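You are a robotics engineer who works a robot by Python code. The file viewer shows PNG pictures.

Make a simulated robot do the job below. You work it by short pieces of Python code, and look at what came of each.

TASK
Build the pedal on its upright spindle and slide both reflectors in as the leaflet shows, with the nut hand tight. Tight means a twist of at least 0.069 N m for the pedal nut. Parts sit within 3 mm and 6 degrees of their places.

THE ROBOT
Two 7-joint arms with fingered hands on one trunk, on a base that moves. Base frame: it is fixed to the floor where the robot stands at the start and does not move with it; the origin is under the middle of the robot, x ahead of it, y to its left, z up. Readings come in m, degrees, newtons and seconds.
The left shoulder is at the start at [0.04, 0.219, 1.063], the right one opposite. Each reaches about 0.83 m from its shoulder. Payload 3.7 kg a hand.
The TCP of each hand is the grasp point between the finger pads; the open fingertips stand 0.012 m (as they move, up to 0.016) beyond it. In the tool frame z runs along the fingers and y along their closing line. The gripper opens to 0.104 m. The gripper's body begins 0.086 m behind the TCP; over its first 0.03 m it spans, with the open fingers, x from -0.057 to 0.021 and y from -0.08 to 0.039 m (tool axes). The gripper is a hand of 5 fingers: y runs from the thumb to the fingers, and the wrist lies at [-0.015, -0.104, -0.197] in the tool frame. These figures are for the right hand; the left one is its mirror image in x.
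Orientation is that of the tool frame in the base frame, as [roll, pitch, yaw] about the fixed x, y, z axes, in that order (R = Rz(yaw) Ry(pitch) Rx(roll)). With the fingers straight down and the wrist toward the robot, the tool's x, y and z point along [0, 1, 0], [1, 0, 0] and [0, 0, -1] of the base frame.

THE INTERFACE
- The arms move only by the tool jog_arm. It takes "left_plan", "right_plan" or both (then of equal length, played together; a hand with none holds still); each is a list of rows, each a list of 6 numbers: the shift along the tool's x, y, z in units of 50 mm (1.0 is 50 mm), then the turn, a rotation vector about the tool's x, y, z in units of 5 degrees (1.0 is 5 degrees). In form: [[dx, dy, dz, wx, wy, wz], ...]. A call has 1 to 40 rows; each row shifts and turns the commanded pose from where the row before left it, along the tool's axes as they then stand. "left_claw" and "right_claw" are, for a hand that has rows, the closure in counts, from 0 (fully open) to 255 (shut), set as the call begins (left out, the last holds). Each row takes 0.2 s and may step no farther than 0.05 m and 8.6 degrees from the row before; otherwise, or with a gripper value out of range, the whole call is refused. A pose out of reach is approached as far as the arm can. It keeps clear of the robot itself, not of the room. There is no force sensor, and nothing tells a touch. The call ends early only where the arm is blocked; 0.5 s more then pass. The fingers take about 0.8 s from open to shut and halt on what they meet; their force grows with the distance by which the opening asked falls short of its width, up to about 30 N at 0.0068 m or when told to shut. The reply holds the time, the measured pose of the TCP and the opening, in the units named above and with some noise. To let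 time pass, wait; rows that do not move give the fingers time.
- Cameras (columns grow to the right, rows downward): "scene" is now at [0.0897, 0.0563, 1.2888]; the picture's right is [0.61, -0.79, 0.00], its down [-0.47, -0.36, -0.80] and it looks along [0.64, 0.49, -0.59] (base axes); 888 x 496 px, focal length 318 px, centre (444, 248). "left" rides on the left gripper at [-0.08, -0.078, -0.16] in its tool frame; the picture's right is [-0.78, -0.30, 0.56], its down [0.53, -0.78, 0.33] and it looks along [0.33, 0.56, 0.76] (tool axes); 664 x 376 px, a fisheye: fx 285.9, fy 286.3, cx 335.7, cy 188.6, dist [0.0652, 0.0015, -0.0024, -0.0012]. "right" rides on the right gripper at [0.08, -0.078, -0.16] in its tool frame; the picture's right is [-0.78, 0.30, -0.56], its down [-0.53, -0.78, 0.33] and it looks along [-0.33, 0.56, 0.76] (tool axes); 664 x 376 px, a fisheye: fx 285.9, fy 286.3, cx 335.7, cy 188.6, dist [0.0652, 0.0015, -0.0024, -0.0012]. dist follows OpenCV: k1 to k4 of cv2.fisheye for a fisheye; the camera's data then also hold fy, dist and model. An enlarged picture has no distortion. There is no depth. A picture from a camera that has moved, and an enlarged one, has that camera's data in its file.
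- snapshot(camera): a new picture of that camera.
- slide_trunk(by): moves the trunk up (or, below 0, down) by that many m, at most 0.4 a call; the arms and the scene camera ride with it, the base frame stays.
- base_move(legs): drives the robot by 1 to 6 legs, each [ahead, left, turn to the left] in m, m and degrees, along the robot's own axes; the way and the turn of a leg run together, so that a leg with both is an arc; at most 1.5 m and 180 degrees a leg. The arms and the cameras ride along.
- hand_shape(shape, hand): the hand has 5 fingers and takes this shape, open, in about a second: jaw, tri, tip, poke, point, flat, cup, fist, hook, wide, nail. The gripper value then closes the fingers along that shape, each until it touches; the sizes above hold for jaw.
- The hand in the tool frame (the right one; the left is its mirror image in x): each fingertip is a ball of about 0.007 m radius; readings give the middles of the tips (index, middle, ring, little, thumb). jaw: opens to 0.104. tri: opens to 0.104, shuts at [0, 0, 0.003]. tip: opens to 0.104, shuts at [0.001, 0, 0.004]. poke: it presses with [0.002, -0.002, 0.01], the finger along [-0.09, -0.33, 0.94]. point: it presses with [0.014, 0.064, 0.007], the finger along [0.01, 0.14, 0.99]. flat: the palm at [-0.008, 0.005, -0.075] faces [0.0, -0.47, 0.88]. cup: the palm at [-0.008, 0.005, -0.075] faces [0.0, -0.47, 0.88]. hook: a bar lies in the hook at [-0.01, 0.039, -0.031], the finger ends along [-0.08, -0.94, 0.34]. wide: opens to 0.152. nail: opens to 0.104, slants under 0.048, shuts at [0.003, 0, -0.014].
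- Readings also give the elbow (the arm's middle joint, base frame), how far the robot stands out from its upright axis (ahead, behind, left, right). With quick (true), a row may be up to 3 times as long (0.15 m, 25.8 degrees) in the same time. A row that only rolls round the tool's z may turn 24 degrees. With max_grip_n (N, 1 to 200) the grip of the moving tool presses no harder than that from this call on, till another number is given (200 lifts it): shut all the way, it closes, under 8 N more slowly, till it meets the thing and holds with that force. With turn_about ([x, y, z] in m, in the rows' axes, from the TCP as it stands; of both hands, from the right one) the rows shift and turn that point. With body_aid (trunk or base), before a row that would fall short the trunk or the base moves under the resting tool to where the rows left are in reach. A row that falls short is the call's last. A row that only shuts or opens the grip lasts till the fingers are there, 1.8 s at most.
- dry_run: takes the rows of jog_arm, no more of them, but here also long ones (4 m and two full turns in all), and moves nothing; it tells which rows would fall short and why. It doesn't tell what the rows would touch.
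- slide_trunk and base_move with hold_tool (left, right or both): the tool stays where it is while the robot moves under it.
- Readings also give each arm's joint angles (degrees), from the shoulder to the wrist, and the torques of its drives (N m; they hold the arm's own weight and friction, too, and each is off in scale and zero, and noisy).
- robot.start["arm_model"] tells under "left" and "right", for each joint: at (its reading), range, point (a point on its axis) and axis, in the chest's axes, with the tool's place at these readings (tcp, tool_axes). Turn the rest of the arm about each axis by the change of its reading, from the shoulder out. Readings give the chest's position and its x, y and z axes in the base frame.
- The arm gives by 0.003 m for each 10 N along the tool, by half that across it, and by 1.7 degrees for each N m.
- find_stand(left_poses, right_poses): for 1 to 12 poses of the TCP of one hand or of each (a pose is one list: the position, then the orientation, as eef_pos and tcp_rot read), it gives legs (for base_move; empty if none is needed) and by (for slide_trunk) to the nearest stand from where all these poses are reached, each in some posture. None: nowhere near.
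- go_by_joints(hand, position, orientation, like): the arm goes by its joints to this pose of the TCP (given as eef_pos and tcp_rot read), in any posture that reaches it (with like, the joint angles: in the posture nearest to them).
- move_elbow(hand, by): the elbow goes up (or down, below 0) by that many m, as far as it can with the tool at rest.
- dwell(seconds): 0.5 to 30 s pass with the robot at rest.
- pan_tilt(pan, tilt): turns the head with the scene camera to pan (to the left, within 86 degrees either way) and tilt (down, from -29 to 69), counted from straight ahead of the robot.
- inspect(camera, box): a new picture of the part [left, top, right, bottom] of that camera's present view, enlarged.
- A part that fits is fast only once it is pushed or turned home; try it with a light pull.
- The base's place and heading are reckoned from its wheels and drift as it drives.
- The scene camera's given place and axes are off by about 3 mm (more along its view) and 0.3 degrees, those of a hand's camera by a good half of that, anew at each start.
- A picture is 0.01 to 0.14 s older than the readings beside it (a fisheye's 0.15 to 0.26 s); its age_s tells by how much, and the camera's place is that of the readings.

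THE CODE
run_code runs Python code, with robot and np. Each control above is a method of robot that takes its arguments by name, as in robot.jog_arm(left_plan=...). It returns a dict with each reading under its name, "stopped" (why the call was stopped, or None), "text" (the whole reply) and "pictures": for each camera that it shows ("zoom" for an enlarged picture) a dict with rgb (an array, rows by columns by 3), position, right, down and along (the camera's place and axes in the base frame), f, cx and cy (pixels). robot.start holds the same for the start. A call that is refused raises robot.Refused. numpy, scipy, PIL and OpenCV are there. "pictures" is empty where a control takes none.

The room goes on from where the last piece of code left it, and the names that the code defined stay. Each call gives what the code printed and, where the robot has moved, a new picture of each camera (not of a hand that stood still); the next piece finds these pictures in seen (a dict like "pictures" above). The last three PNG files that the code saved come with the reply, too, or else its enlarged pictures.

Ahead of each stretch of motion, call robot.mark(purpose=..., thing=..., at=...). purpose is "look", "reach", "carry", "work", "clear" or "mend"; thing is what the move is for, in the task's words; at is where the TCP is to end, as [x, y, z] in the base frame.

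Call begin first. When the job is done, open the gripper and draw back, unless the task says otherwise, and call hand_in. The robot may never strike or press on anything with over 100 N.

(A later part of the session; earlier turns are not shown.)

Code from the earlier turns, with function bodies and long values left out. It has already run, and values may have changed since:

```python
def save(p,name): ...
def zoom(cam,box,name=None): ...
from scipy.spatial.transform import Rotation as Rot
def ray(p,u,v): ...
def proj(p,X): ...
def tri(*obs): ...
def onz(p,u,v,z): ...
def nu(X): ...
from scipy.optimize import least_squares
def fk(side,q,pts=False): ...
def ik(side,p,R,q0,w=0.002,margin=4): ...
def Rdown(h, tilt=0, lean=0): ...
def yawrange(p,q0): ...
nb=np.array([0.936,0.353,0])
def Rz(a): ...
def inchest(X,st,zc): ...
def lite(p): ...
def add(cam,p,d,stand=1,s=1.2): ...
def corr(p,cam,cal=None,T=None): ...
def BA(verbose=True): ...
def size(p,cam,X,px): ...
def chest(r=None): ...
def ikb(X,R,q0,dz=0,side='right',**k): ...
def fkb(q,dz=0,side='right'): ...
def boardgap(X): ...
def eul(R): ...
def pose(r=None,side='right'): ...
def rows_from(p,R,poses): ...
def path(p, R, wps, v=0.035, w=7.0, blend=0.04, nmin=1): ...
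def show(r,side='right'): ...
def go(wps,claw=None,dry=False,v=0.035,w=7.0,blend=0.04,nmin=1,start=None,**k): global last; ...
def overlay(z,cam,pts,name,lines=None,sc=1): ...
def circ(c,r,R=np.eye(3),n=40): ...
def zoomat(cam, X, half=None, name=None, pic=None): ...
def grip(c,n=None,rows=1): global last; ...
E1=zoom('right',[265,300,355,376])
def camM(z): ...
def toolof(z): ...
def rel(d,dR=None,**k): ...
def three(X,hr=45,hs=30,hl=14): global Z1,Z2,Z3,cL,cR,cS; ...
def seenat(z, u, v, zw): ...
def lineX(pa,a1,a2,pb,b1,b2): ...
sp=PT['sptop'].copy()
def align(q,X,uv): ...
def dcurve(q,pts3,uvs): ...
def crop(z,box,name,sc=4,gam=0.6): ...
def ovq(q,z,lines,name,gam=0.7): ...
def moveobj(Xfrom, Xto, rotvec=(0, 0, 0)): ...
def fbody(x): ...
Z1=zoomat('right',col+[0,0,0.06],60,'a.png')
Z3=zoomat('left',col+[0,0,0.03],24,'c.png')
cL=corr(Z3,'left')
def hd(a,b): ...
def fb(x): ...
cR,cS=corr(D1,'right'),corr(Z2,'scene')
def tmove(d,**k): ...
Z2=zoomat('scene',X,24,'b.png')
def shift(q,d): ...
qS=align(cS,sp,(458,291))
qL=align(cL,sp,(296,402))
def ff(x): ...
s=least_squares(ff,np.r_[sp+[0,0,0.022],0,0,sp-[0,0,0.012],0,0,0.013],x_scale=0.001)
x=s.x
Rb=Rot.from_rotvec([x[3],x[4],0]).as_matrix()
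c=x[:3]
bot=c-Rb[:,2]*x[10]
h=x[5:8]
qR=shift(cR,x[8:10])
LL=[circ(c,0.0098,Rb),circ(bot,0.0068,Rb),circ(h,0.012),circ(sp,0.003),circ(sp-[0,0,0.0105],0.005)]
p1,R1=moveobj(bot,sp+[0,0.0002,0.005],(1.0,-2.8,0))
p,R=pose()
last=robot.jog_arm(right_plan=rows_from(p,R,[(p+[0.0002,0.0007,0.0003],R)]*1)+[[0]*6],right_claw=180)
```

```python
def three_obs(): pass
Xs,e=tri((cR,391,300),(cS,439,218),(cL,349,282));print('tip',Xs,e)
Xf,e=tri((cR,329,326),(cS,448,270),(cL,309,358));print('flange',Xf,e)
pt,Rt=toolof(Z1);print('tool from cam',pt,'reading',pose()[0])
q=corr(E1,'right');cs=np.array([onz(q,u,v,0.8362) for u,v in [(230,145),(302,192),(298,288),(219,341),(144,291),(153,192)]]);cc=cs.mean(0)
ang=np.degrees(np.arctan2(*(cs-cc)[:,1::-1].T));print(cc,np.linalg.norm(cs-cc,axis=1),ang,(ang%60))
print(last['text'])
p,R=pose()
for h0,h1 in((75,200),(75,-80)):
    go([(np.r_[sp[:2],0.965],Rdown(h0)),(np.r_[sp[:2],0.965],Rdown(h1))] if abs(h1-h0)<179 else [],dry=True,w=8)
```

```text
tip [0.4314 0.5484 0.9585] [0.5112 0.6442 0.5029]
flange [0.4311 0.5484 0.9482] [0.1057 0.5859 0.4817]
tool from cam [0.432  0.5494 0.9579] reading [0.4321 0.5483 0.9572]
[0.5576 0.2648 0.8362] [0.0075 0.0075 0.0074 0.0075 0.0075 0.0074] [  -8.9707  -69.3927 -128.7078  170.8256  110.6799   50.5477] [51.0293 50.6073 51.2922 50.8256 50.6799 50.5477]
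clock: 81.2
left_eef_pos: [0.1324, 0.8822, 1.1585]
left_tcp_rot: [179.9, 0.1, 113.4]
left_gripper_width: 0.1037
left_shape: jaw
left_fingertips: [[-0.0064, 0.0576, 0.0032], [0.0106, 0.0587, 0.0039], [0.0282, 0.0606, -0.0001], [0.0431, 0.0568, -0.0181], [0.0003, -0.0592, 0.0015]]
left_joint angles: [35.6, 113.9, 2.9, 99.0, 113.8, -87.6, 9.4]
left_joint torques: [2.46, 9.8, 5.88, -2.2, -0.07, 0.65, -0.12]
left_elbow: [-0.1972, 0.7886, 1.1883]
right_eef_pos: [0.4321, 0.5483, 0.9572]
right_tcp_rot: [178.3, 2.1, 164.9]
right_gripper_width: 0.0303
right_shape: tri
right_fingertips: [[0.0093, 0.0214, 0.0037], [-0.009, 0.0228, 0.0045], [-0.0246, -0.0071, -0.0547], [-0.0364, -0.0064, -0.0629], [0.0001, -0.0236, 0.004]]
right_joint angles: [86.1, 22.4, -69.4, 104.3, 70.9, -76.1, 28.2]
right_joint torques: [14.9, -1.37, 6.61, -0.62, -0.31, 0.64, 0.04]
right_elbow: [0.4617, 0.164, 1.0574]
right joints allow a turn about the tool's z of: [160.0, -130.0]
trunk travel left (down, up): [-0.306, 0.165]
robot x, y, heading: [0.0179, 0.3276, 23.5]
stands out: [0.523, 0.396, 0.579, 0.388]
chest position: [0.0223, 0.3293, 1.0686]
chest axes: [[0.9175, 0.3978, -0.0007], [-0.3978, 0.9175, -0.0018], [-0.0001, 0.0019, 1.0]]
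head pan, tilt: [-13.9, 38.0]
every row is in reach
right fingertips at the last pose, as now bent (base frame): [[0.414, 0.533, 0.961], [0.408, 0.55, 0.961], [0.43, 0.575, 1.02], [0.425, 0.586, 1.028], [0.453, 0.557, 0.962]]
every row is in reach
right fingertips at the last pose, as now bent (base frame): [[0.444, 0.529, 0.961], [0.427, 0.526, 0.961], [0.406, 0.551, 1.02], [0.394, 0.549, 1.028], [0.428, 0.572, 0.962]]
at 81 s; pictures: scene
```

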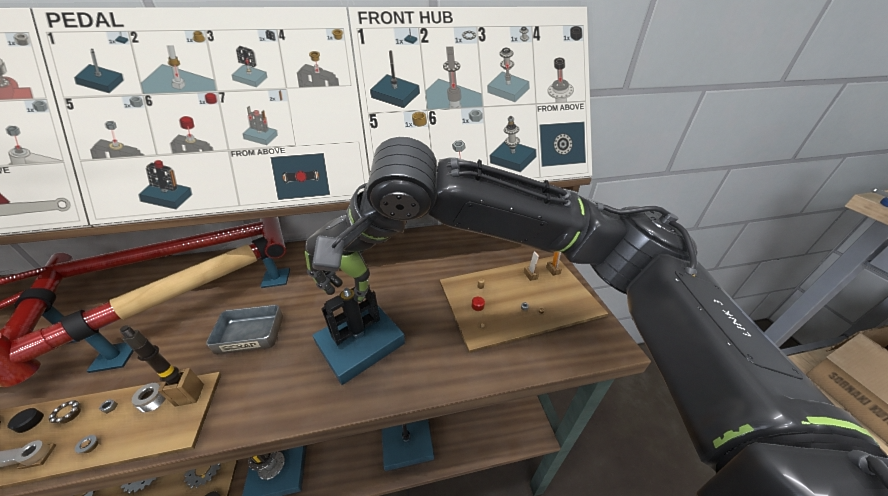

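```python
add('right',Z1,{'sptop':(391,300)},s=2);add('scene',Z2,{'sptop':(439,218)},s=2);add('left',Z3,{'sptop':(349,282)},s=2)
p,R=pose();RN=Rdown(20.8,0)
G3=np.array([0.0003,-0.0005,0.004])
nut=np.r_[0.5566,0.2655,0.837]
gN=np.r_[nut[:2],0.8352]
hov=gN-RN@G3+[0,0,0.02]
robot.mark(purpose='reach',thing='pedal nut',at=(gN-RN@G3).round(4).tolist())
go([(p+[0.002,-0.004,0.045],Rdown(72,0)),(np.array([0.51,0.38,0.975]),Rdown(45,0)),(hov+[-0.002,0.005,0.035],RN),(hov,RN)],v=0.035,blend=0.03)
D1=zoomat('right',nut+[0,0,0.008],55)
pt,Rt=toolof(D1)
overlay(D1,'right',{i:pt+Rt@np.array(last['right_fingertips'][i]) for i in (0,1,4)},'a.png',lines=[circ(nut,0.0075)])
Z2=zoomat('scene',nut+[0,0,0.01],26,'b.png')
```

```text
t 85.0 stop None pos [0.5576, 0.2664, 0.8587] rot [179.9, -0.1, 111.0] w 0.0302 q [67.5, 66.7, -66.1, 122.7, 53.3, -76.5, 58.0] tips [0.0093, 0.0214, 0.0037] [0.0001, -0.0236, 0.004] chest [0.0219, 0.3273, 1.0681]
err mm [ 0.4261  1.0029 -0.5   ] deg [ 0.0998 -0.1002  0.1999]
at 85 s; pictures: scene, right, a.png, b.png
```

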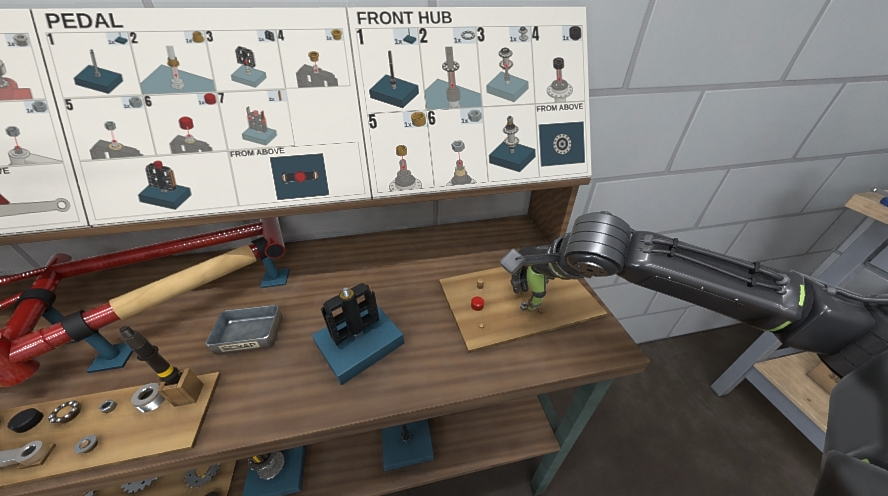

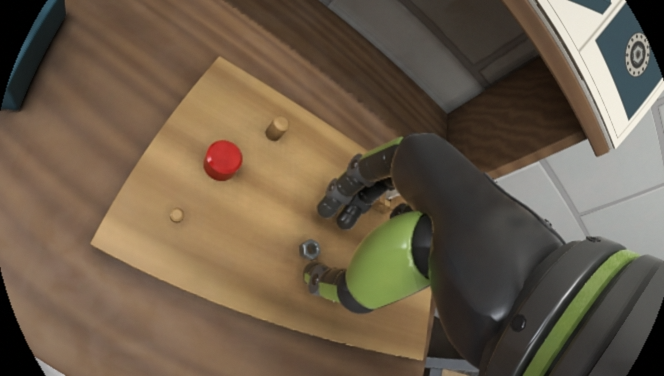

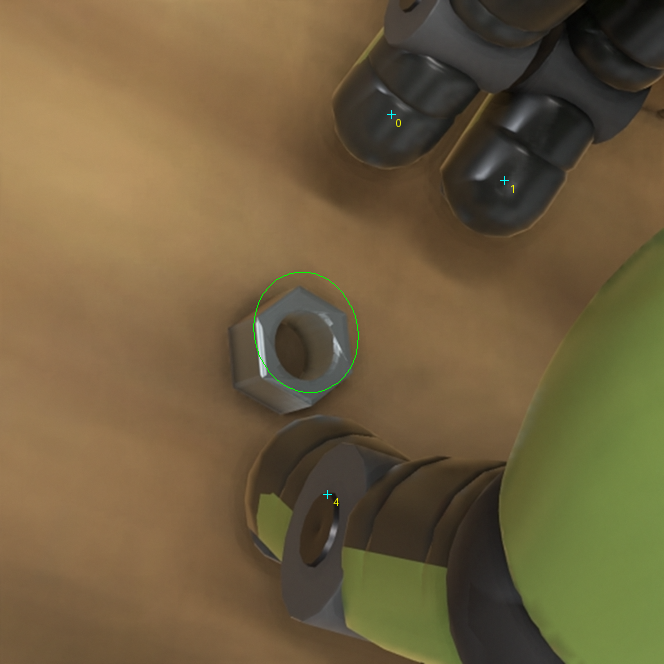

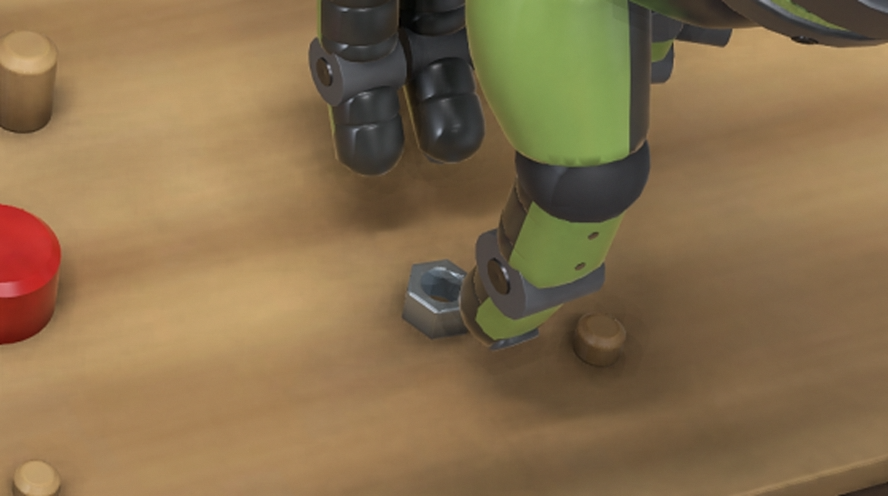

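```python
cR,cS=corr(D1,'right'),corr(Z2,'scene');pt,Rt=toolof(D1)
def tt(a,b): X,e=tri((cR,*a),(cS,*b));return Rt.T@(X-pt),e
tn,e=tt((305,346),(441,283));ti,e1=tt((388,113),(369,140));tm,e2=tt((499,180),(449,127));print(tn,e,ti,e1,tm,e2,last['right_fingertips'][:2]);print(seenat(D1,305,346,0.837))
bias=(ti+tm)/2-np.mean(last['right_fingertips'][:2],0);print(bias,tn-bias)
```

```text
[ 0.004  -0.0047  0.0167] [0.5526 0.5526] [ 0.0134  0.0171 -0.0034] [0.5062 0.5062] [-0.0037  0.0177 -0.0031] [0.3783 0.3783] [[0.0093, 0.0214, 0.0037], [-0.009, 0.0228, 0.0045]]
(array([0.5548, 0.2666, 0.8367]), array([ 0.0011, -0.0026,  0.022 ]))
[ 0.0047 -0.0047 -0.0073] [-0.0007 -0.      0.0241]
at 85 s; pictures: none, as the robot has not moved
```

```python
tmove([0.0002,-0.0012,0.0205],v=0.007)
D1=zoomat('right',nut,50)
pt,Rt=toolof(D1)
overlay(D1,'right',{i:pt+Rt@np.array(last['right_fingertips'][i]) for i in (0,1,4)},'a.png',lines=[circ(pt+Rt@[0.0003,-0.0005,0.002],0.0075)])
Z2=zoomat('scene',nut,22,'b.png');print(pt)
```

```text
t 86.2 stop None pos [0.5571, 0.2659, 0.8415] rot [179.7, 0.0, 111.0] w 0.0304 q [65.0, 66.8, -67.1, 122.6, 50.6, -74.3, 59.0] tips [0.0093, 0.0214, 0.0037] [0.0001, -0.0236, 0.004] chest [0.0215, 0.3272, 1.0681]
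err mm [ 0.6714 -0.3029  3.3017] deg [0.2    0.1    0.0003]
[0.5581 0.2646 0.8411]
at 87 s; pictures: scene, right, a.png, b.png
```

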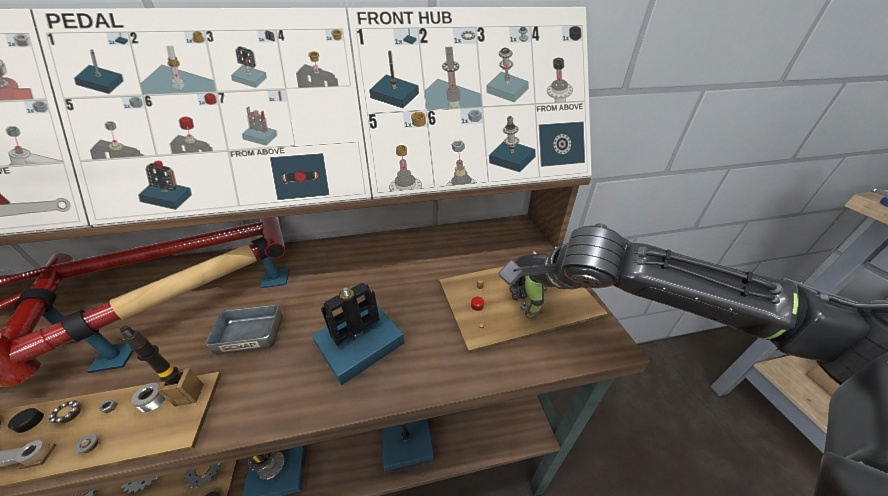

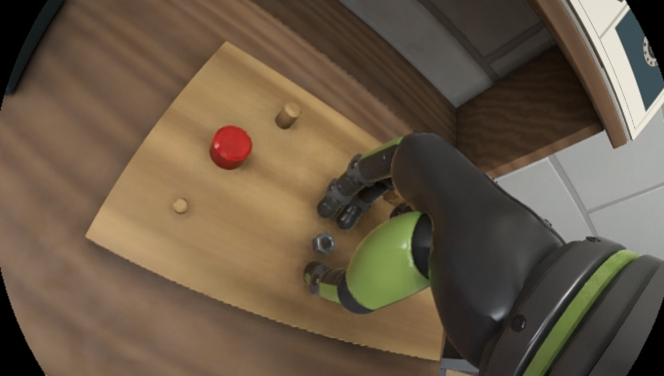

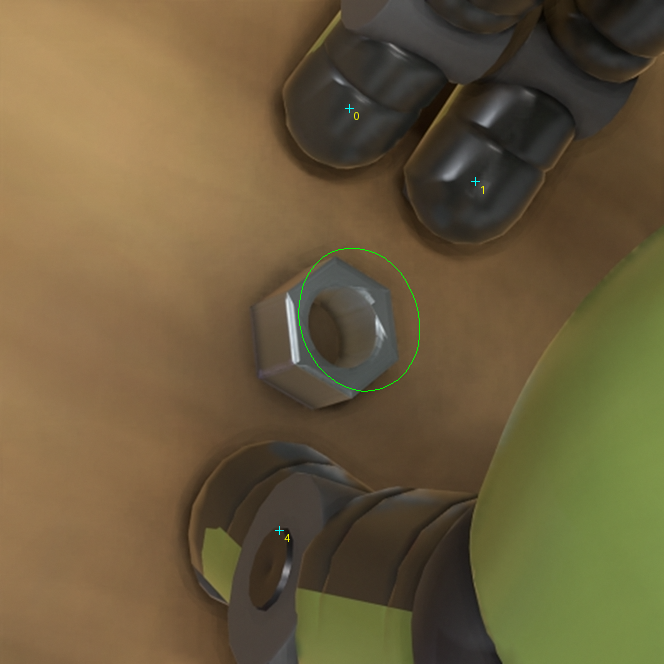

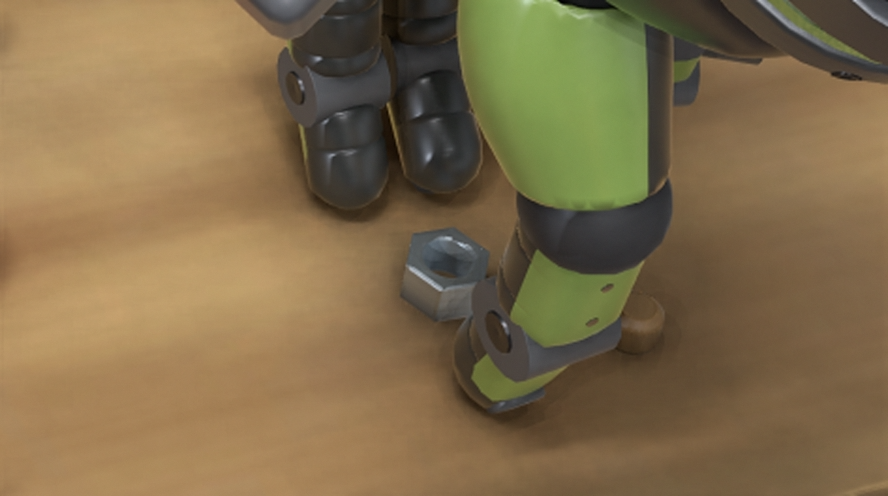

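```python
last=robot.jog_arm(right_plan=[[0,0,0.05,0,0,0]]);show(last);print(last['right_joint torques'])
D1=zoomat('right',nut,50)
pt,Rt=toolof(D1)
overlay(D1,'right',{i:pt+Rt@np.array(last['right_fingertips'][i]) for i in (0,1,4)},'a.png',lines=[circ(pt+Rt@[0.0003,-0.0005,0.002],0.0075)])
Z2=zoomat('scene',nut,22,'b.png');print(pt)
```

```text
t 90.3 stop None pos [0.5556, 0.2648, 0.8413] rot [179.8, -0.1, 111.0] w 0.0303 q [65.0, 66.7, -67.1, 122.6, 50.6, -74.3, 59.1] tips [0.0093, 0.0214, 0.0037] [0.0001, -0.0236, 0.004] chest [0.02, 0.3284, 1.0697]
[7.52, 0.97, 3.76, -0.52, -0.18, -0.06, -0.11]
[0.5562 0.2661 0.8404]
at 91 s; pictures: scene, a.png, b.png
```

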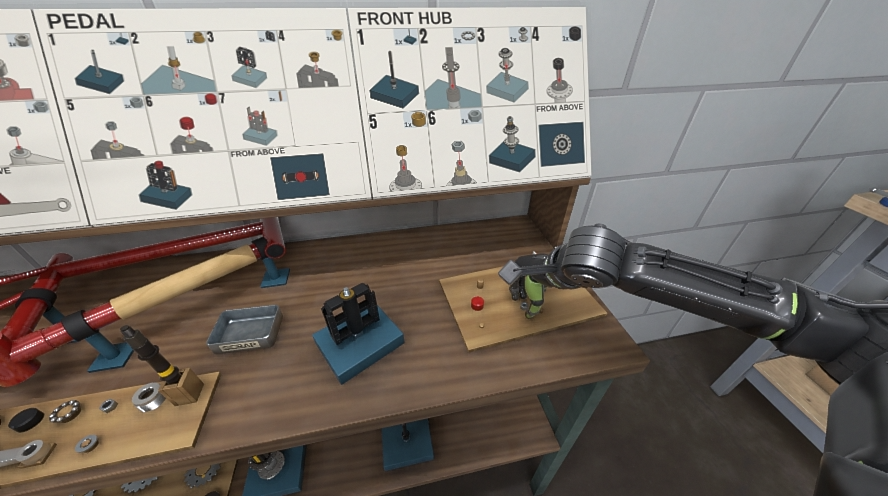

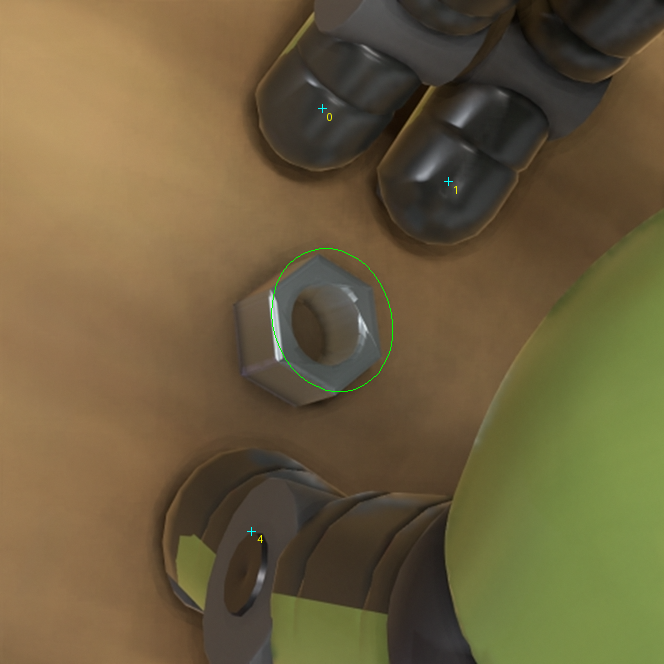

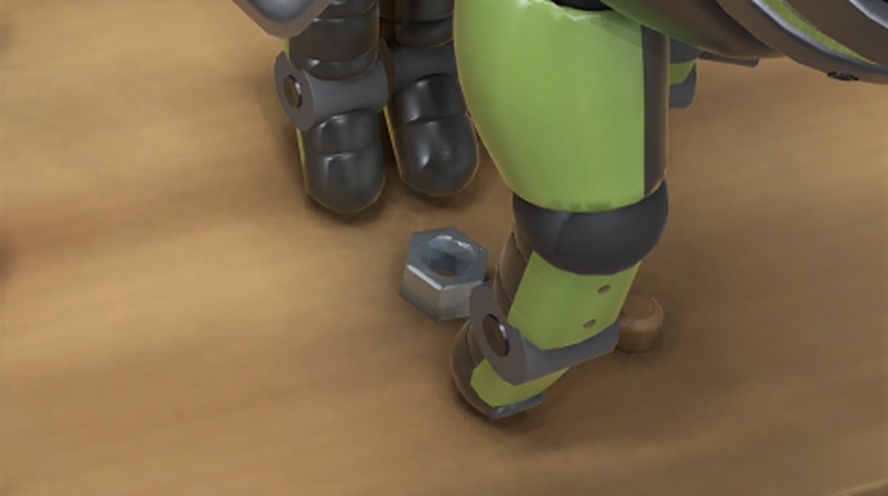

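```python
last=robot.jog_arm(right_plan=[[0,0,-0.085,0,0,0]]);show(last);print(last['right_joint torques'])
grip(255,6);print(last['right_fingertips'],last['right_joint torques'])
D1=zoomat('right',nut,45,'a.png')
Z2=zoomat('scene',nut,22,'b.png')
```

```text
t 91.9 stop None pos [0.5568, 0.266, 0.8399] rot [179.8, 0.0, 111.0] w 0.0311 q [65.0, 66.8, -67.0, 122.7, 50.6, -74.4, 59.0] tips [0.0095, 0.0187, 0.0032] [0.0007, -0.0183, 0.0008] chest [0.0219, 0.3272, 1.0683]
[10.44, 1.96, 6.61, 0.21, -0.46, 0.46, -0.02]
t 93.6 stop None pos [0.5573, 0.266, 0.8413] rot [179.8, 0.0, 111.0] w 0.0058 q [65.0, 66.8, -67.0, 122.6, 50.6, -74.4, 59.0] tips [0.0093, 0.0074, 0.0043] [-0.0006, -0.0123, 0.0033] chest [0.0217, 0.3272, 1.0684]
[[0.0093, 0.0074, 0.0043], [-0.0083, 0.0102, 0.0042], [-0.0254, -0.0076, -0.0601], [-0.0355, -0.0072, -0.0663], [-0.0006, -0.0123, 0.0033]] [9.53, 1.55, 6.03, 0.54, -0.52, 0.38, 0.02]
at 94 s; pictures: scene, right, a.png, b.png
```

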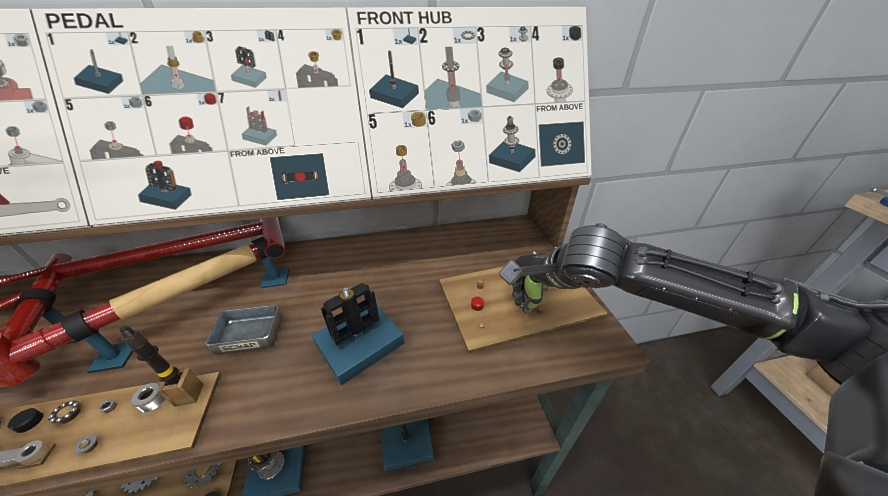

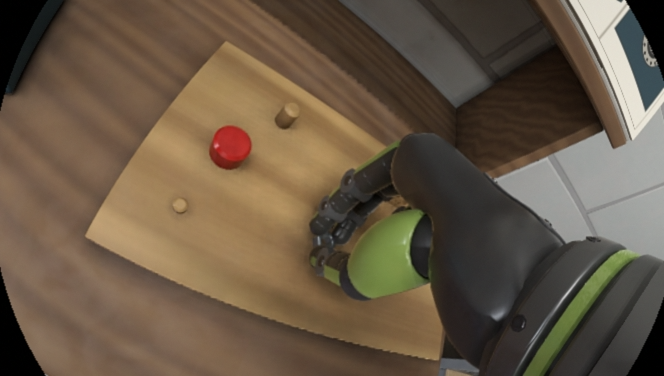

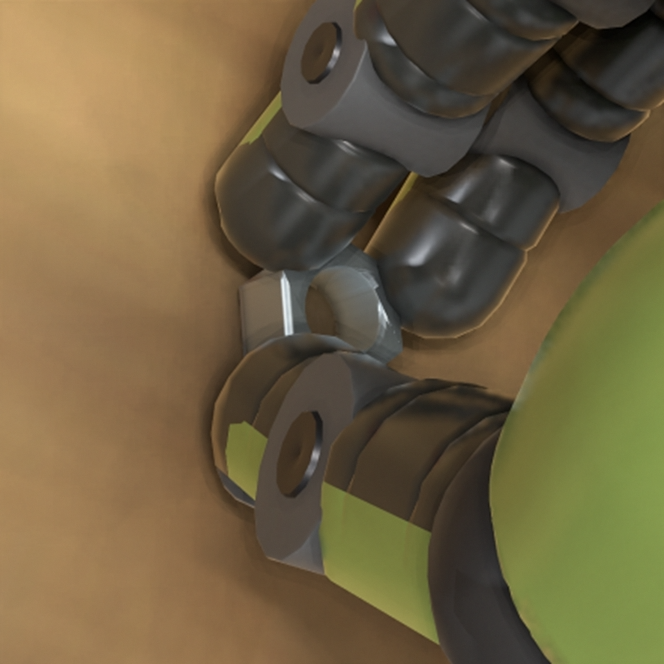

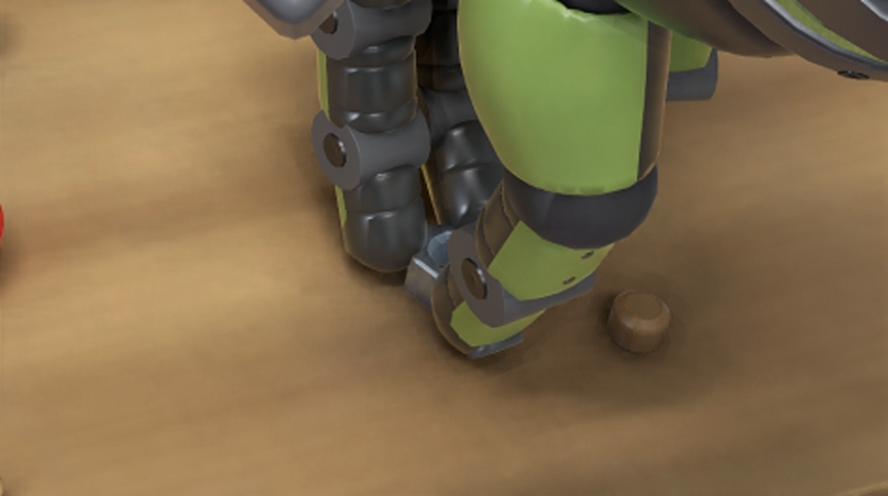

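```python
p,R=pose()
robot.mark(purpose='carry',thing='pedal nut',at=(sp+[0,0,0.012]).round(4).tolist())
go([(p+[0,0,0.024],R)],v=0.008)
D1=zoomat('right',nut+[0,0,0.024],45,'a.png')
Z2=zoomat('scene',nut+[0,0,0.015],22,'b.png')
```

```text
t 94.9 stop None pos [0.5567, 0.2657, 0.8664] rot [179.8, 0.0, 111.0] w 0.0062 q [67.6, 66.8, -65.0, 123.1, 54.1, -77.4, 57.7] tips [0.0093, 0.0074, 0.0043] [-0.0006, -0.0123, 0.0033] chest [0.0217, 0.3273, 1.0684]
err mm [-0.6 -0.3  1.1] deg [0. 0. 0.]
at 95 s; pictures: scene, right, a.png, b.png
```

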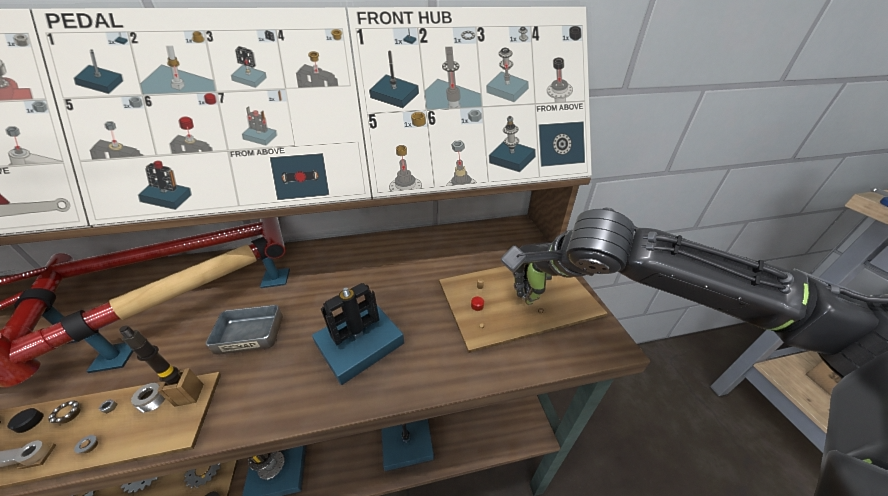

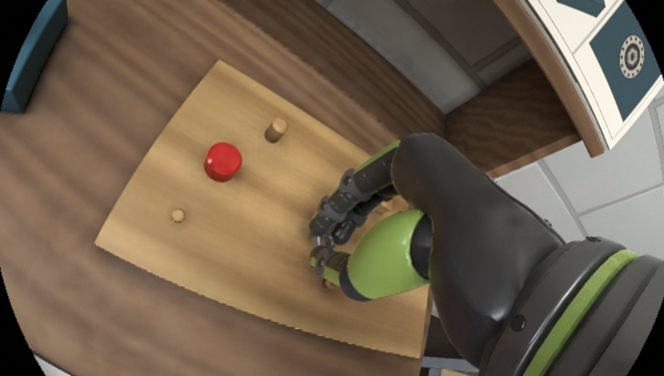

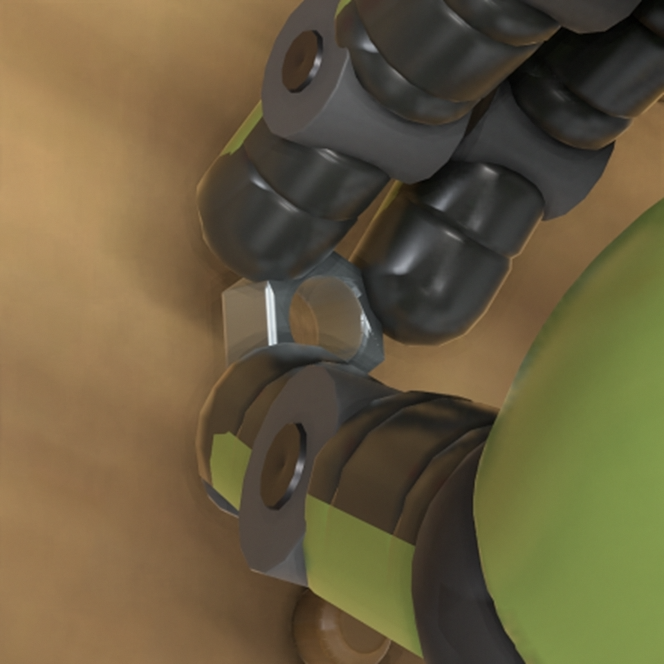

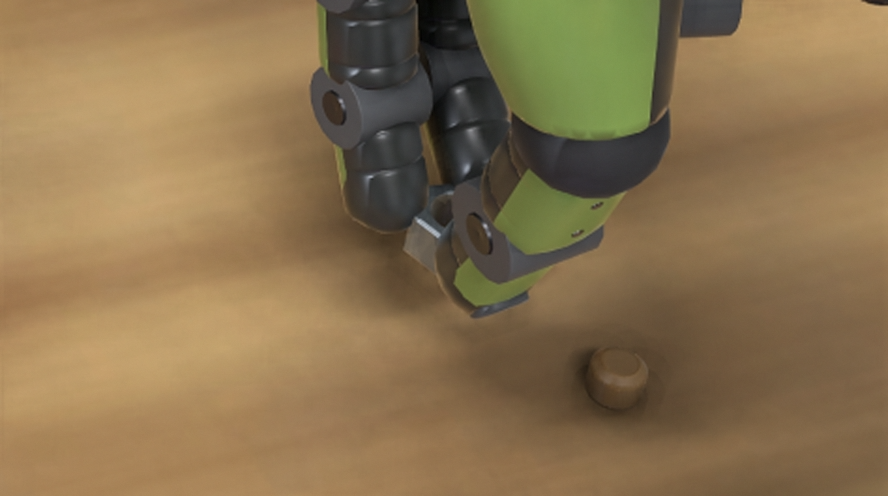

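```python
p,R=pose();RS=Rdown(82,0)
sp=np.array([0.4316,0.5487,0.9577])
bN=np.array([0.0,-0.001,0.0125])
tgt=sp+[0,0,0.006]-RS@bN+[0.0003,0,0]
go([(p+[-0.02,0.03,0.08],Rdown(28,0)),(tgt+[0.02,-0.07,0.025],Rdown(72,0)),(tgt+[0,-0.002,0.008],RS),(tgt,RS)],v=0.03,w=7,blend=0.03)
three(sp+[0,0,0.005],hr=36,hs=20,hl=11)
```

```text
t 98.9 stop None pos [0.4315, 0.5502, 0.9745] rot [-180.0, 0.2, 172.0] w 0.0 q [86.3, 19.7, -63.4, 97.7, 78.6, -80.1, 16.8] tips [0.0094, 0.0024, 0.0041] [-0.0003, -0.0058, 0.0031] chest [0.0217, 0.3289, 1.0559]
err mm [-0.5392  0.5097 -1.7   ] deg [-0.   0.2 -0. ]
at 99 s; pictures: scene, right, a.png, b.png, c.png
```

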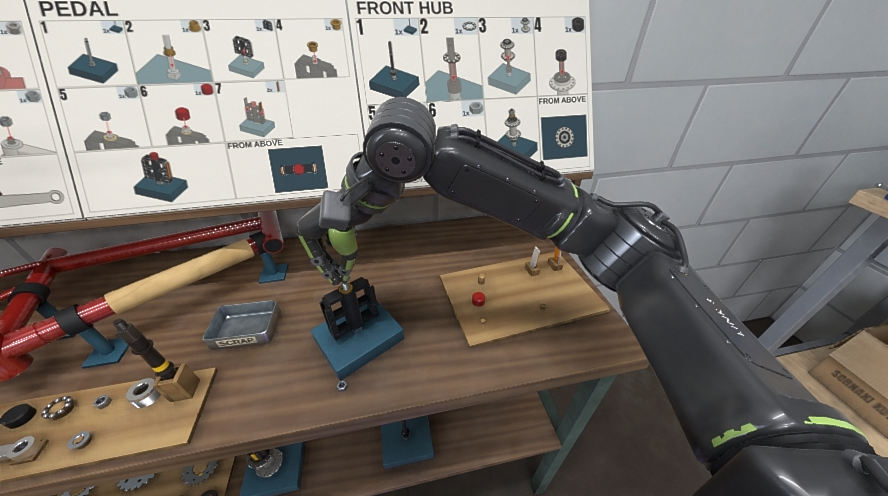

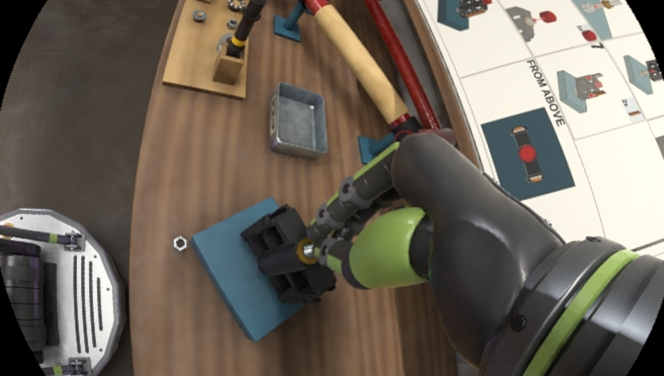

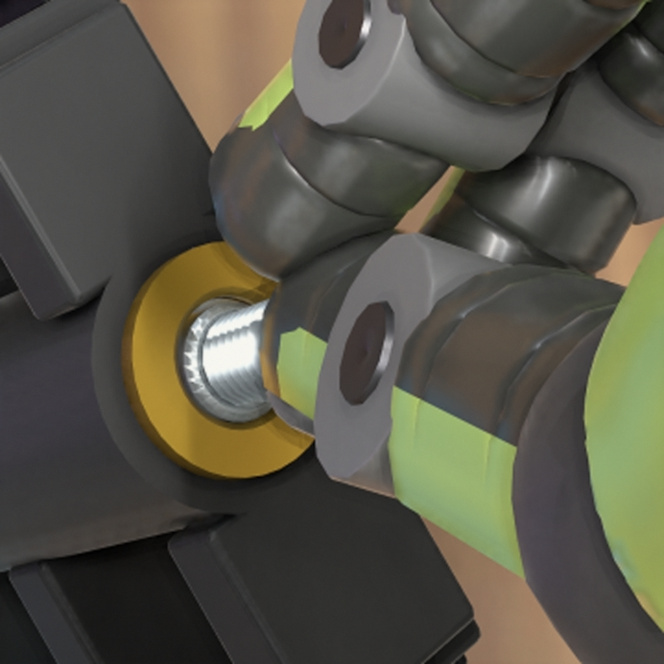

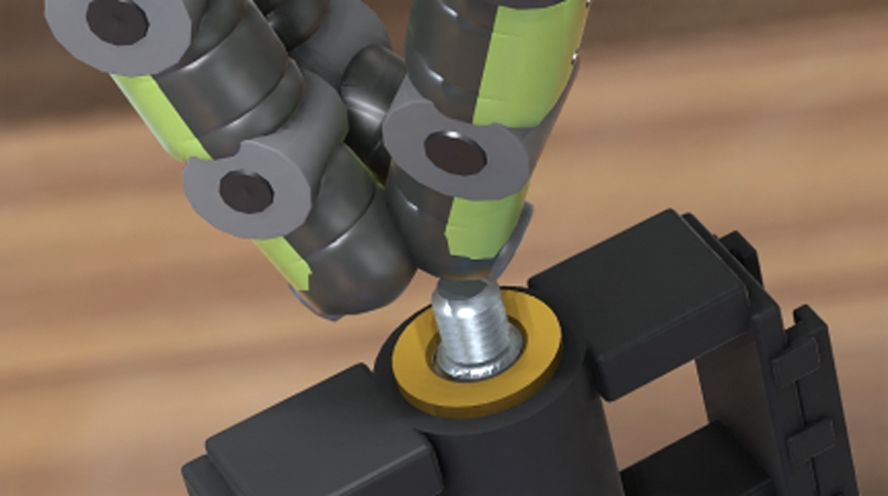

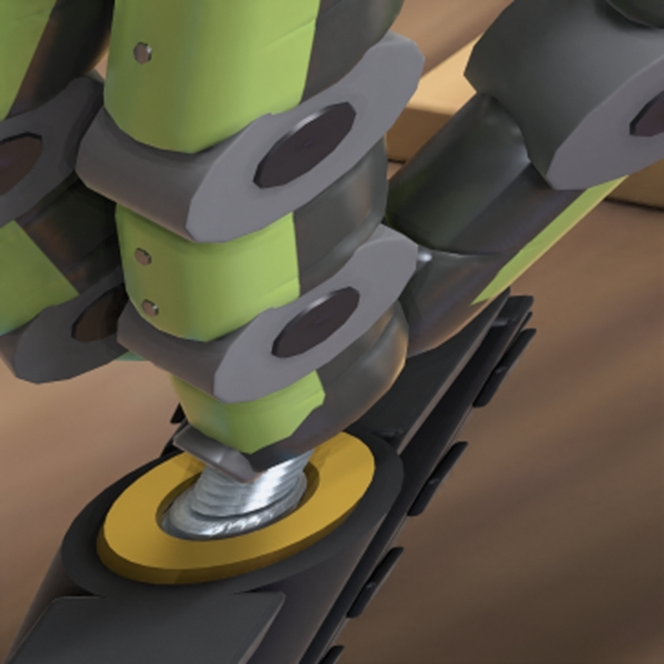

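```python
N1=zoom('right',[150,213,210,273],'a.png')
N2=zoom('scene',[315,362,375,400],'b.png')
L1=robot.snapshot(camera='left')['pictures']['left']
Xn=onz(corr(seen['scene'],'scene'),342,384,0.828);print(Xn,proj(corr(L1,'left'),Xn))
N3=zoomat('left',Xn,16,'c.png')
```

```text
[0.3477 0.543  0.828 ] [616.1969 118.9989]
at 99 s; pictures: a.png, b.png, c.png
```

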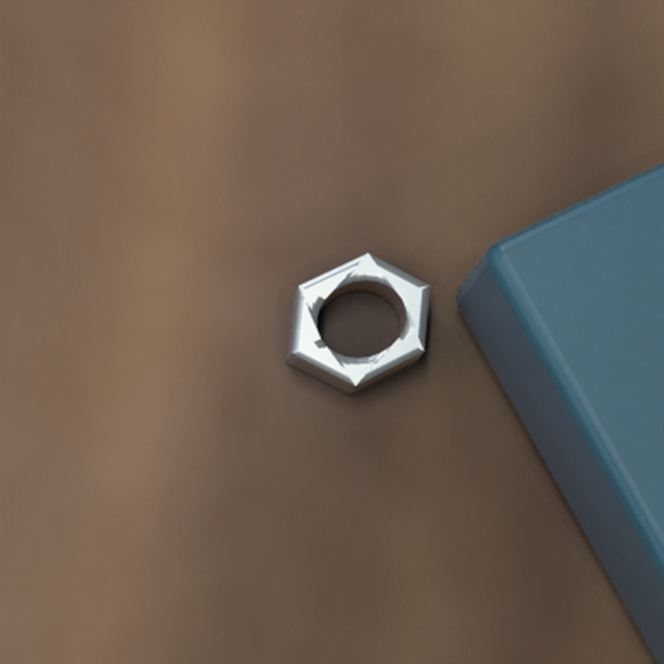

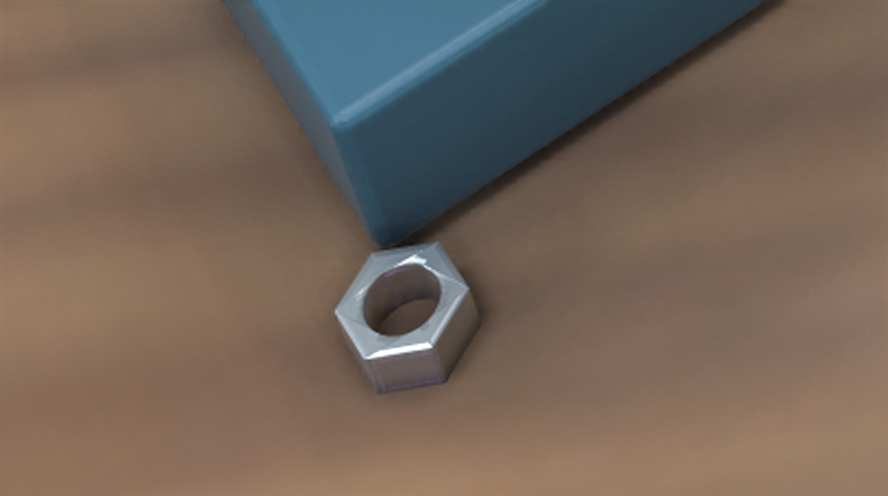

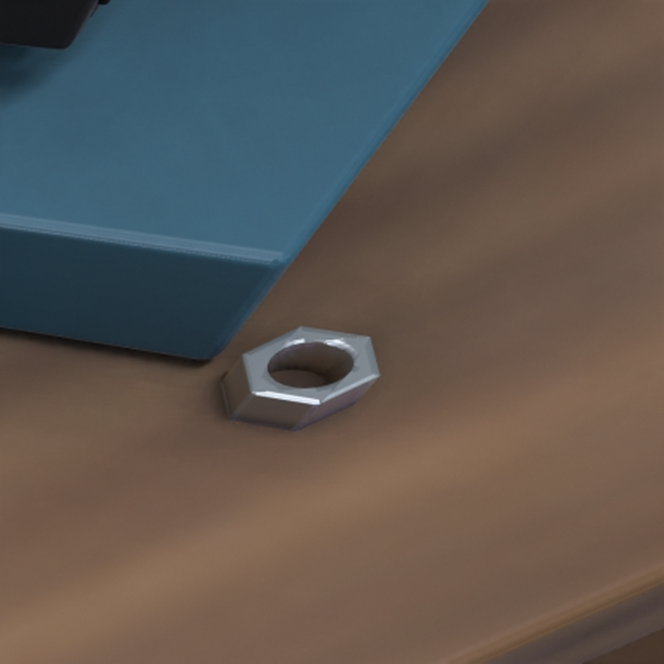

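```python
qR,qS,qL=corr(N1,'right'),corr(N2,'scene'),corr(N3,'left')
Xn,e=tri((qR,362,319),(qS,402,300),(qL,311,364));print('nut top',Xn,e)
Xc,e=tri((qR,492,248),(qS,337,126),(qL,283,263));print('corner top',Xc,e)
Xc0,e=tri((qR,458,300),(qS,381,246),(qL,208,360));print('corner foot',Xc0,e)
Xa,e=tri((qS,377,393),(qL,293,431));Xb_,e2=tri((qS,364,360),(qL,322,404));print('nut edge',Xa,Xb_,e,e2)
cs=np.array([onz(qR,u,v,Xn[2]-0.0005) for u,v in [(367,253),(430,286),(425,350),(357,387),(293,353),(298,287)]]);cc=cs.mean(0)
ang=np.degrees(np.arctan2(*(cs-cc)[:,1::-1].T));print(cc,np.linalg.norm(cs-cc,axis=1),(ang%60))
d=Xc-Xn;print('corner az',np.degrees(np.arctan2(d[1],d[0])),np.linalg.norm(d[:2]),'n',Xn@nb)
```

```text
nut top [0.3464 0.5425 0.8275] [0.5098 0.3506 0.1953]
corner top [0.3545 0.5496 0.8484] [0.3189 0.3047 0.1691]
corner foot [0.3547 0.5494 0.8221] [1.0596 0.8995 0.3545]
nut edge [0.3392 0.5444 0.8196] [0.3388 0.544  0.8278] [0.0961 0.0961] [0.1197 0.1197]
[0.3463 0.5421 0.827 ] [0.0075 0.0075 0.0075 0.0076 0.0074 0.0075] [51.2349 49.9948 51.1964 50.8946 50.1395 51.0247]
corner az 41.337128097877155 0.01076980994296034 n 0.5157063017144488
at 99 s; pictures: none, as the robot has not moved
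```

```python
p,R=pose();RN=Rdown(-39.2,0);nut=Xn.copy()
hov=np.r_[nut[:2],0.885]-RN@[0.003,0,0]
wps=[(p+[-0.01,-0.002,0.02],Rdown(74,0)),(np.r_[hov[:2],0.98],Rdown(-10,0)),(np.r_[hov[:2],0.935],RN),(hov,RN)]
go(wps+[(hov-[0,0,0.07],RN)],dry=True)
print(ikb(hov-[0,0,0.06],RN,[80,10,-80,100,50,-100,120]))
```

```text
every row is in reach
right fingertips at the last pose, as now bent (base frame): [[0.352, 0.544, 0.812], [0.341, 0.53, 0.813], [0.323, 0.524, 0.876], [0.316, 0.516, 0.882], [0.34, 0.542, 0.813]]
(array([  97.3966,  -12.7028, -102.9239,   87.8661,   86.1048, -111.    ,  160.6588]), np.float64(0.005651263428263433), np.float64(0.0033801699664282358))
at 99 s; pictures: scene
```

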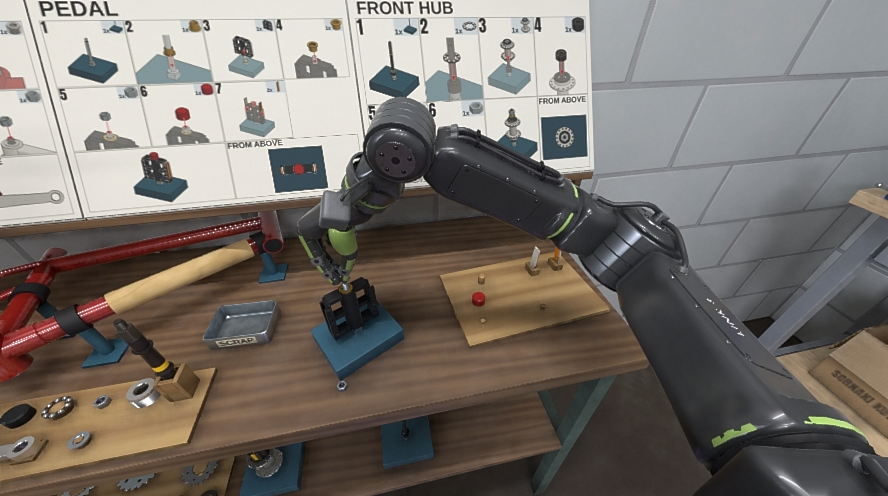

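```python
RN=Rdown(-39.2,4)
hov=np.r_[nut[:2],0.885]-RN@[0.003,0,0]
wps=[(p+[-0.01,-0.002,0.02],Rdown(74,0)),(np.r_[hov[:2],0.98],Rdown(-10,2)),(np.r_[hov[:2],0.935],RN),(hov,RN)]
robot.mark(purpose='mend',thing='pedal nut',at=np.r_[hov[:2],0.818].round(4).tolist())
go(wps,v=0.03,w=8,claw=170)
last=robot.hand_shape(shape='nail',hand='right');print(last['right_fingertips'])
go([(hov-[0,0,0.022],RN)],v=0.006,claw=194);print(last['right_fingertips'])
p,R=pose()
Z1=zoomat('right',p+R@[0,0,0.012],70,'a.png');Z2=zoomat('scene',nut+[0,0,0.03],36,'b.png');Z3=zoomat('left',nut+[0,0,0.03],26,'c.png')
```

```text
t 103.0 stop None pos [0.344, 0.5388, 0.8858] rot [-179.7, -3.6, 50.7] w 0.0361 q [107.8, -10.8, -101.6, 92.5, 93.1, -108.8, 162.6] tips [0.0076, 0.0242, 0.0038] [0.0005, -0.0266, 0.0028] chest [0.021, 0.3289, 1.0635]
err mm [-0.4786 -1.3849  1.0093] deg [-0.2934  0.3997 -0.1008]
[[-0.0001, 0.0562, 0.0036], [-0.0085, -0.0037, -0.0428], [-0.0253, -0.0068, -0.0549], [-0.0366, -0.0084, -0.0617], [0.0002, -0.0586, 0.0017]]
t 105.4 stop None pos [0.345, 0.5416, 0.8624] rot [179.9, -3.9, 50.8] w 0.0292 q [102.1, -11.1, -101.3, 92.3, 87.7, -110.6, 163.9] tips [0.0019, 0.0201, -0.0138] [0.0015, -0.0237, -0.0146] chest [0.0215, 0.3294, 1.0633]
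err mm [ 0.5214  1.4151 -0.3907] deg [0.1    0.1    0.0001]
[[0.0019, 0.0201, -0.0138], [-0.0093, -0.004, -0.0473], [-0.0253, -0.0068, -0.0549], [-0.0366, -0.0084, -0.0617], [0.0015, -0.0237, -0.0146]]
at 105 s; pictures: scene, right, a.png, b.png, c.png
```

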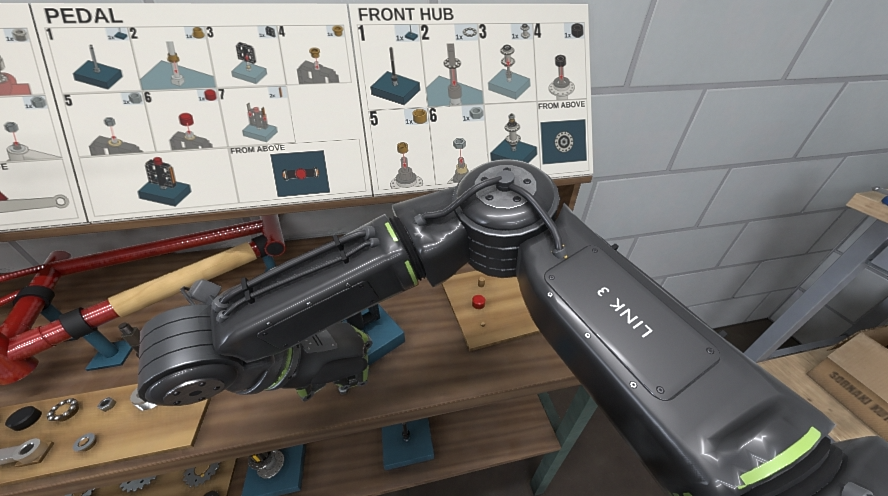

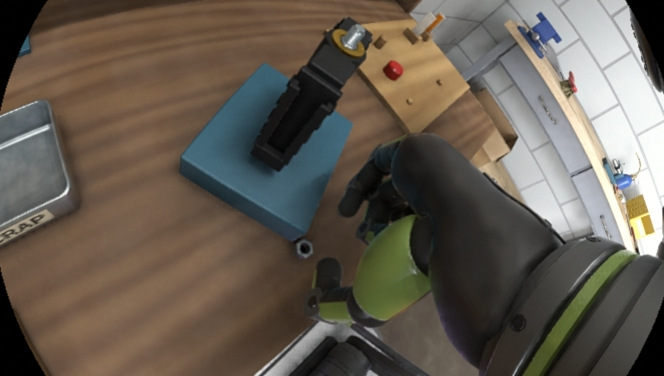

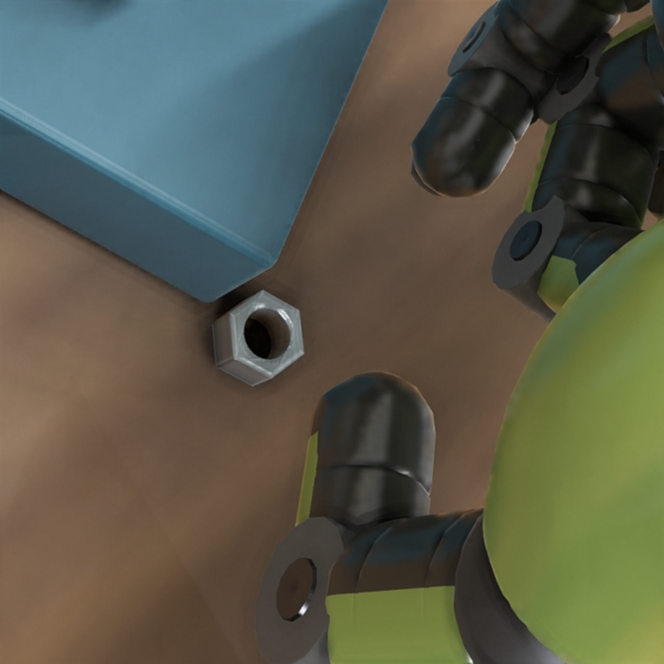

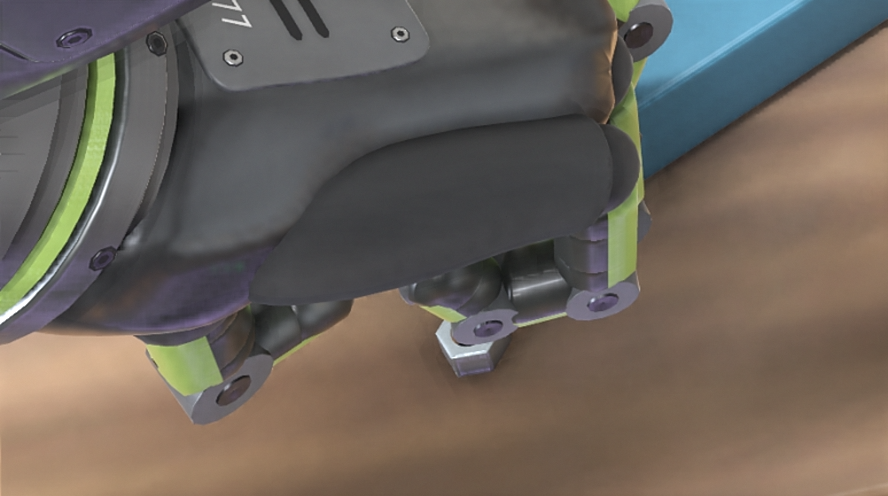

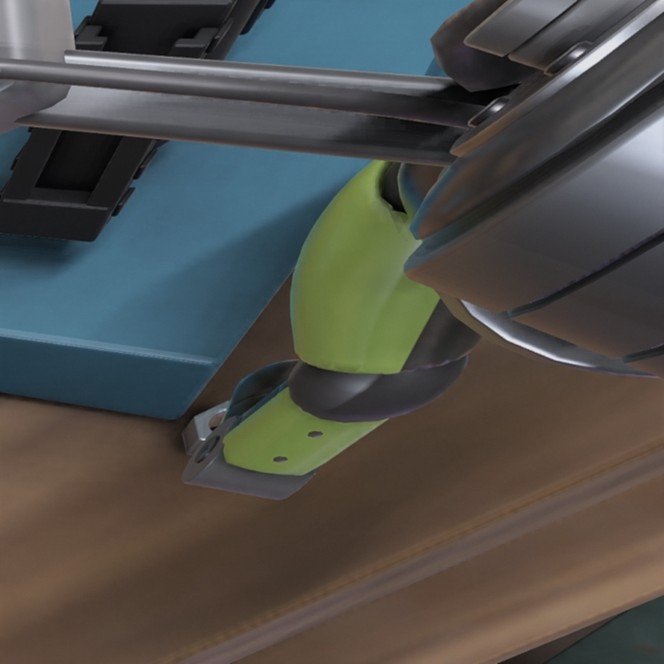

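```python
X,t=seenat(Z1,268,331,nut[2]);print(X,t)
Xc2,tc=seenat(Z1,275,260,Xc[2]);print(Xc2,tc)
GN=np.array([0.0022,-0.0018,-0.006])   # nail level in the tool
p,R=pose()
tg=np.r_[X[:2],0.819+0.005]-RN@GN;print(tg)
go([(tg+[0,0,0.015],RN),(tg,RN)],v=0.008,blend=0.006)
print(last['right_joint torques'],last['right_fingertips'])
D1=zoomat('right',nut,55);pt,Rt=toolof(D1)
overlay(D1,'right',{i:pt+Rt@np.array(last['right_fingertips'][i]) for i in (0,4)},'a.png',lines=[[pt+Rt@np.array(last['right_fingertips'][i]) for i in (0,4)]])
Z2=zoomat('scene',nut+[0,0,0.01],30,'b.png');Z3=zoomat('left',nut+[0,0,0.01],22,'c.png')
```

```text
[0.3479 0.544  0.8278] [0.0013 0.0007 0.0347]
[0.3562 0.5502 0.8488] [0.0128 0.0032 0.0145]
[0.3482 0.5415 0.8179]
t 107.3 stop None pos [0.3469, 0.5414, 0.818] rot [-180.0, -3.9, 50.8] w 0.0251 q [92.4, -10.5, -101.0, 91.3, 78.3, -113.1, 163.9] tips [0.0021, 0.0192, -0.0141] [0.0024, -0.0201, -0.0159] chest [0.0211, 0.3303, 1.0626]
err mm [-1.2996 -0.0561  0.1388] deg [-0.   0.1 -0. ]
[12.53, -1.86, 5.61, -1.16, -0.31, -0.6, 0.04] [[0.0021, 0.0192, -0.0141], [-0.0093, -0.004, -0.0473], [-0.0247, -0.007, -0.0561], [-0.0374, -0.0095, -0.0614], [0.0024, -0.0201, -0.0159]]
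at 107 s; pictures: scene, right, a.png, b.png, c.png
```

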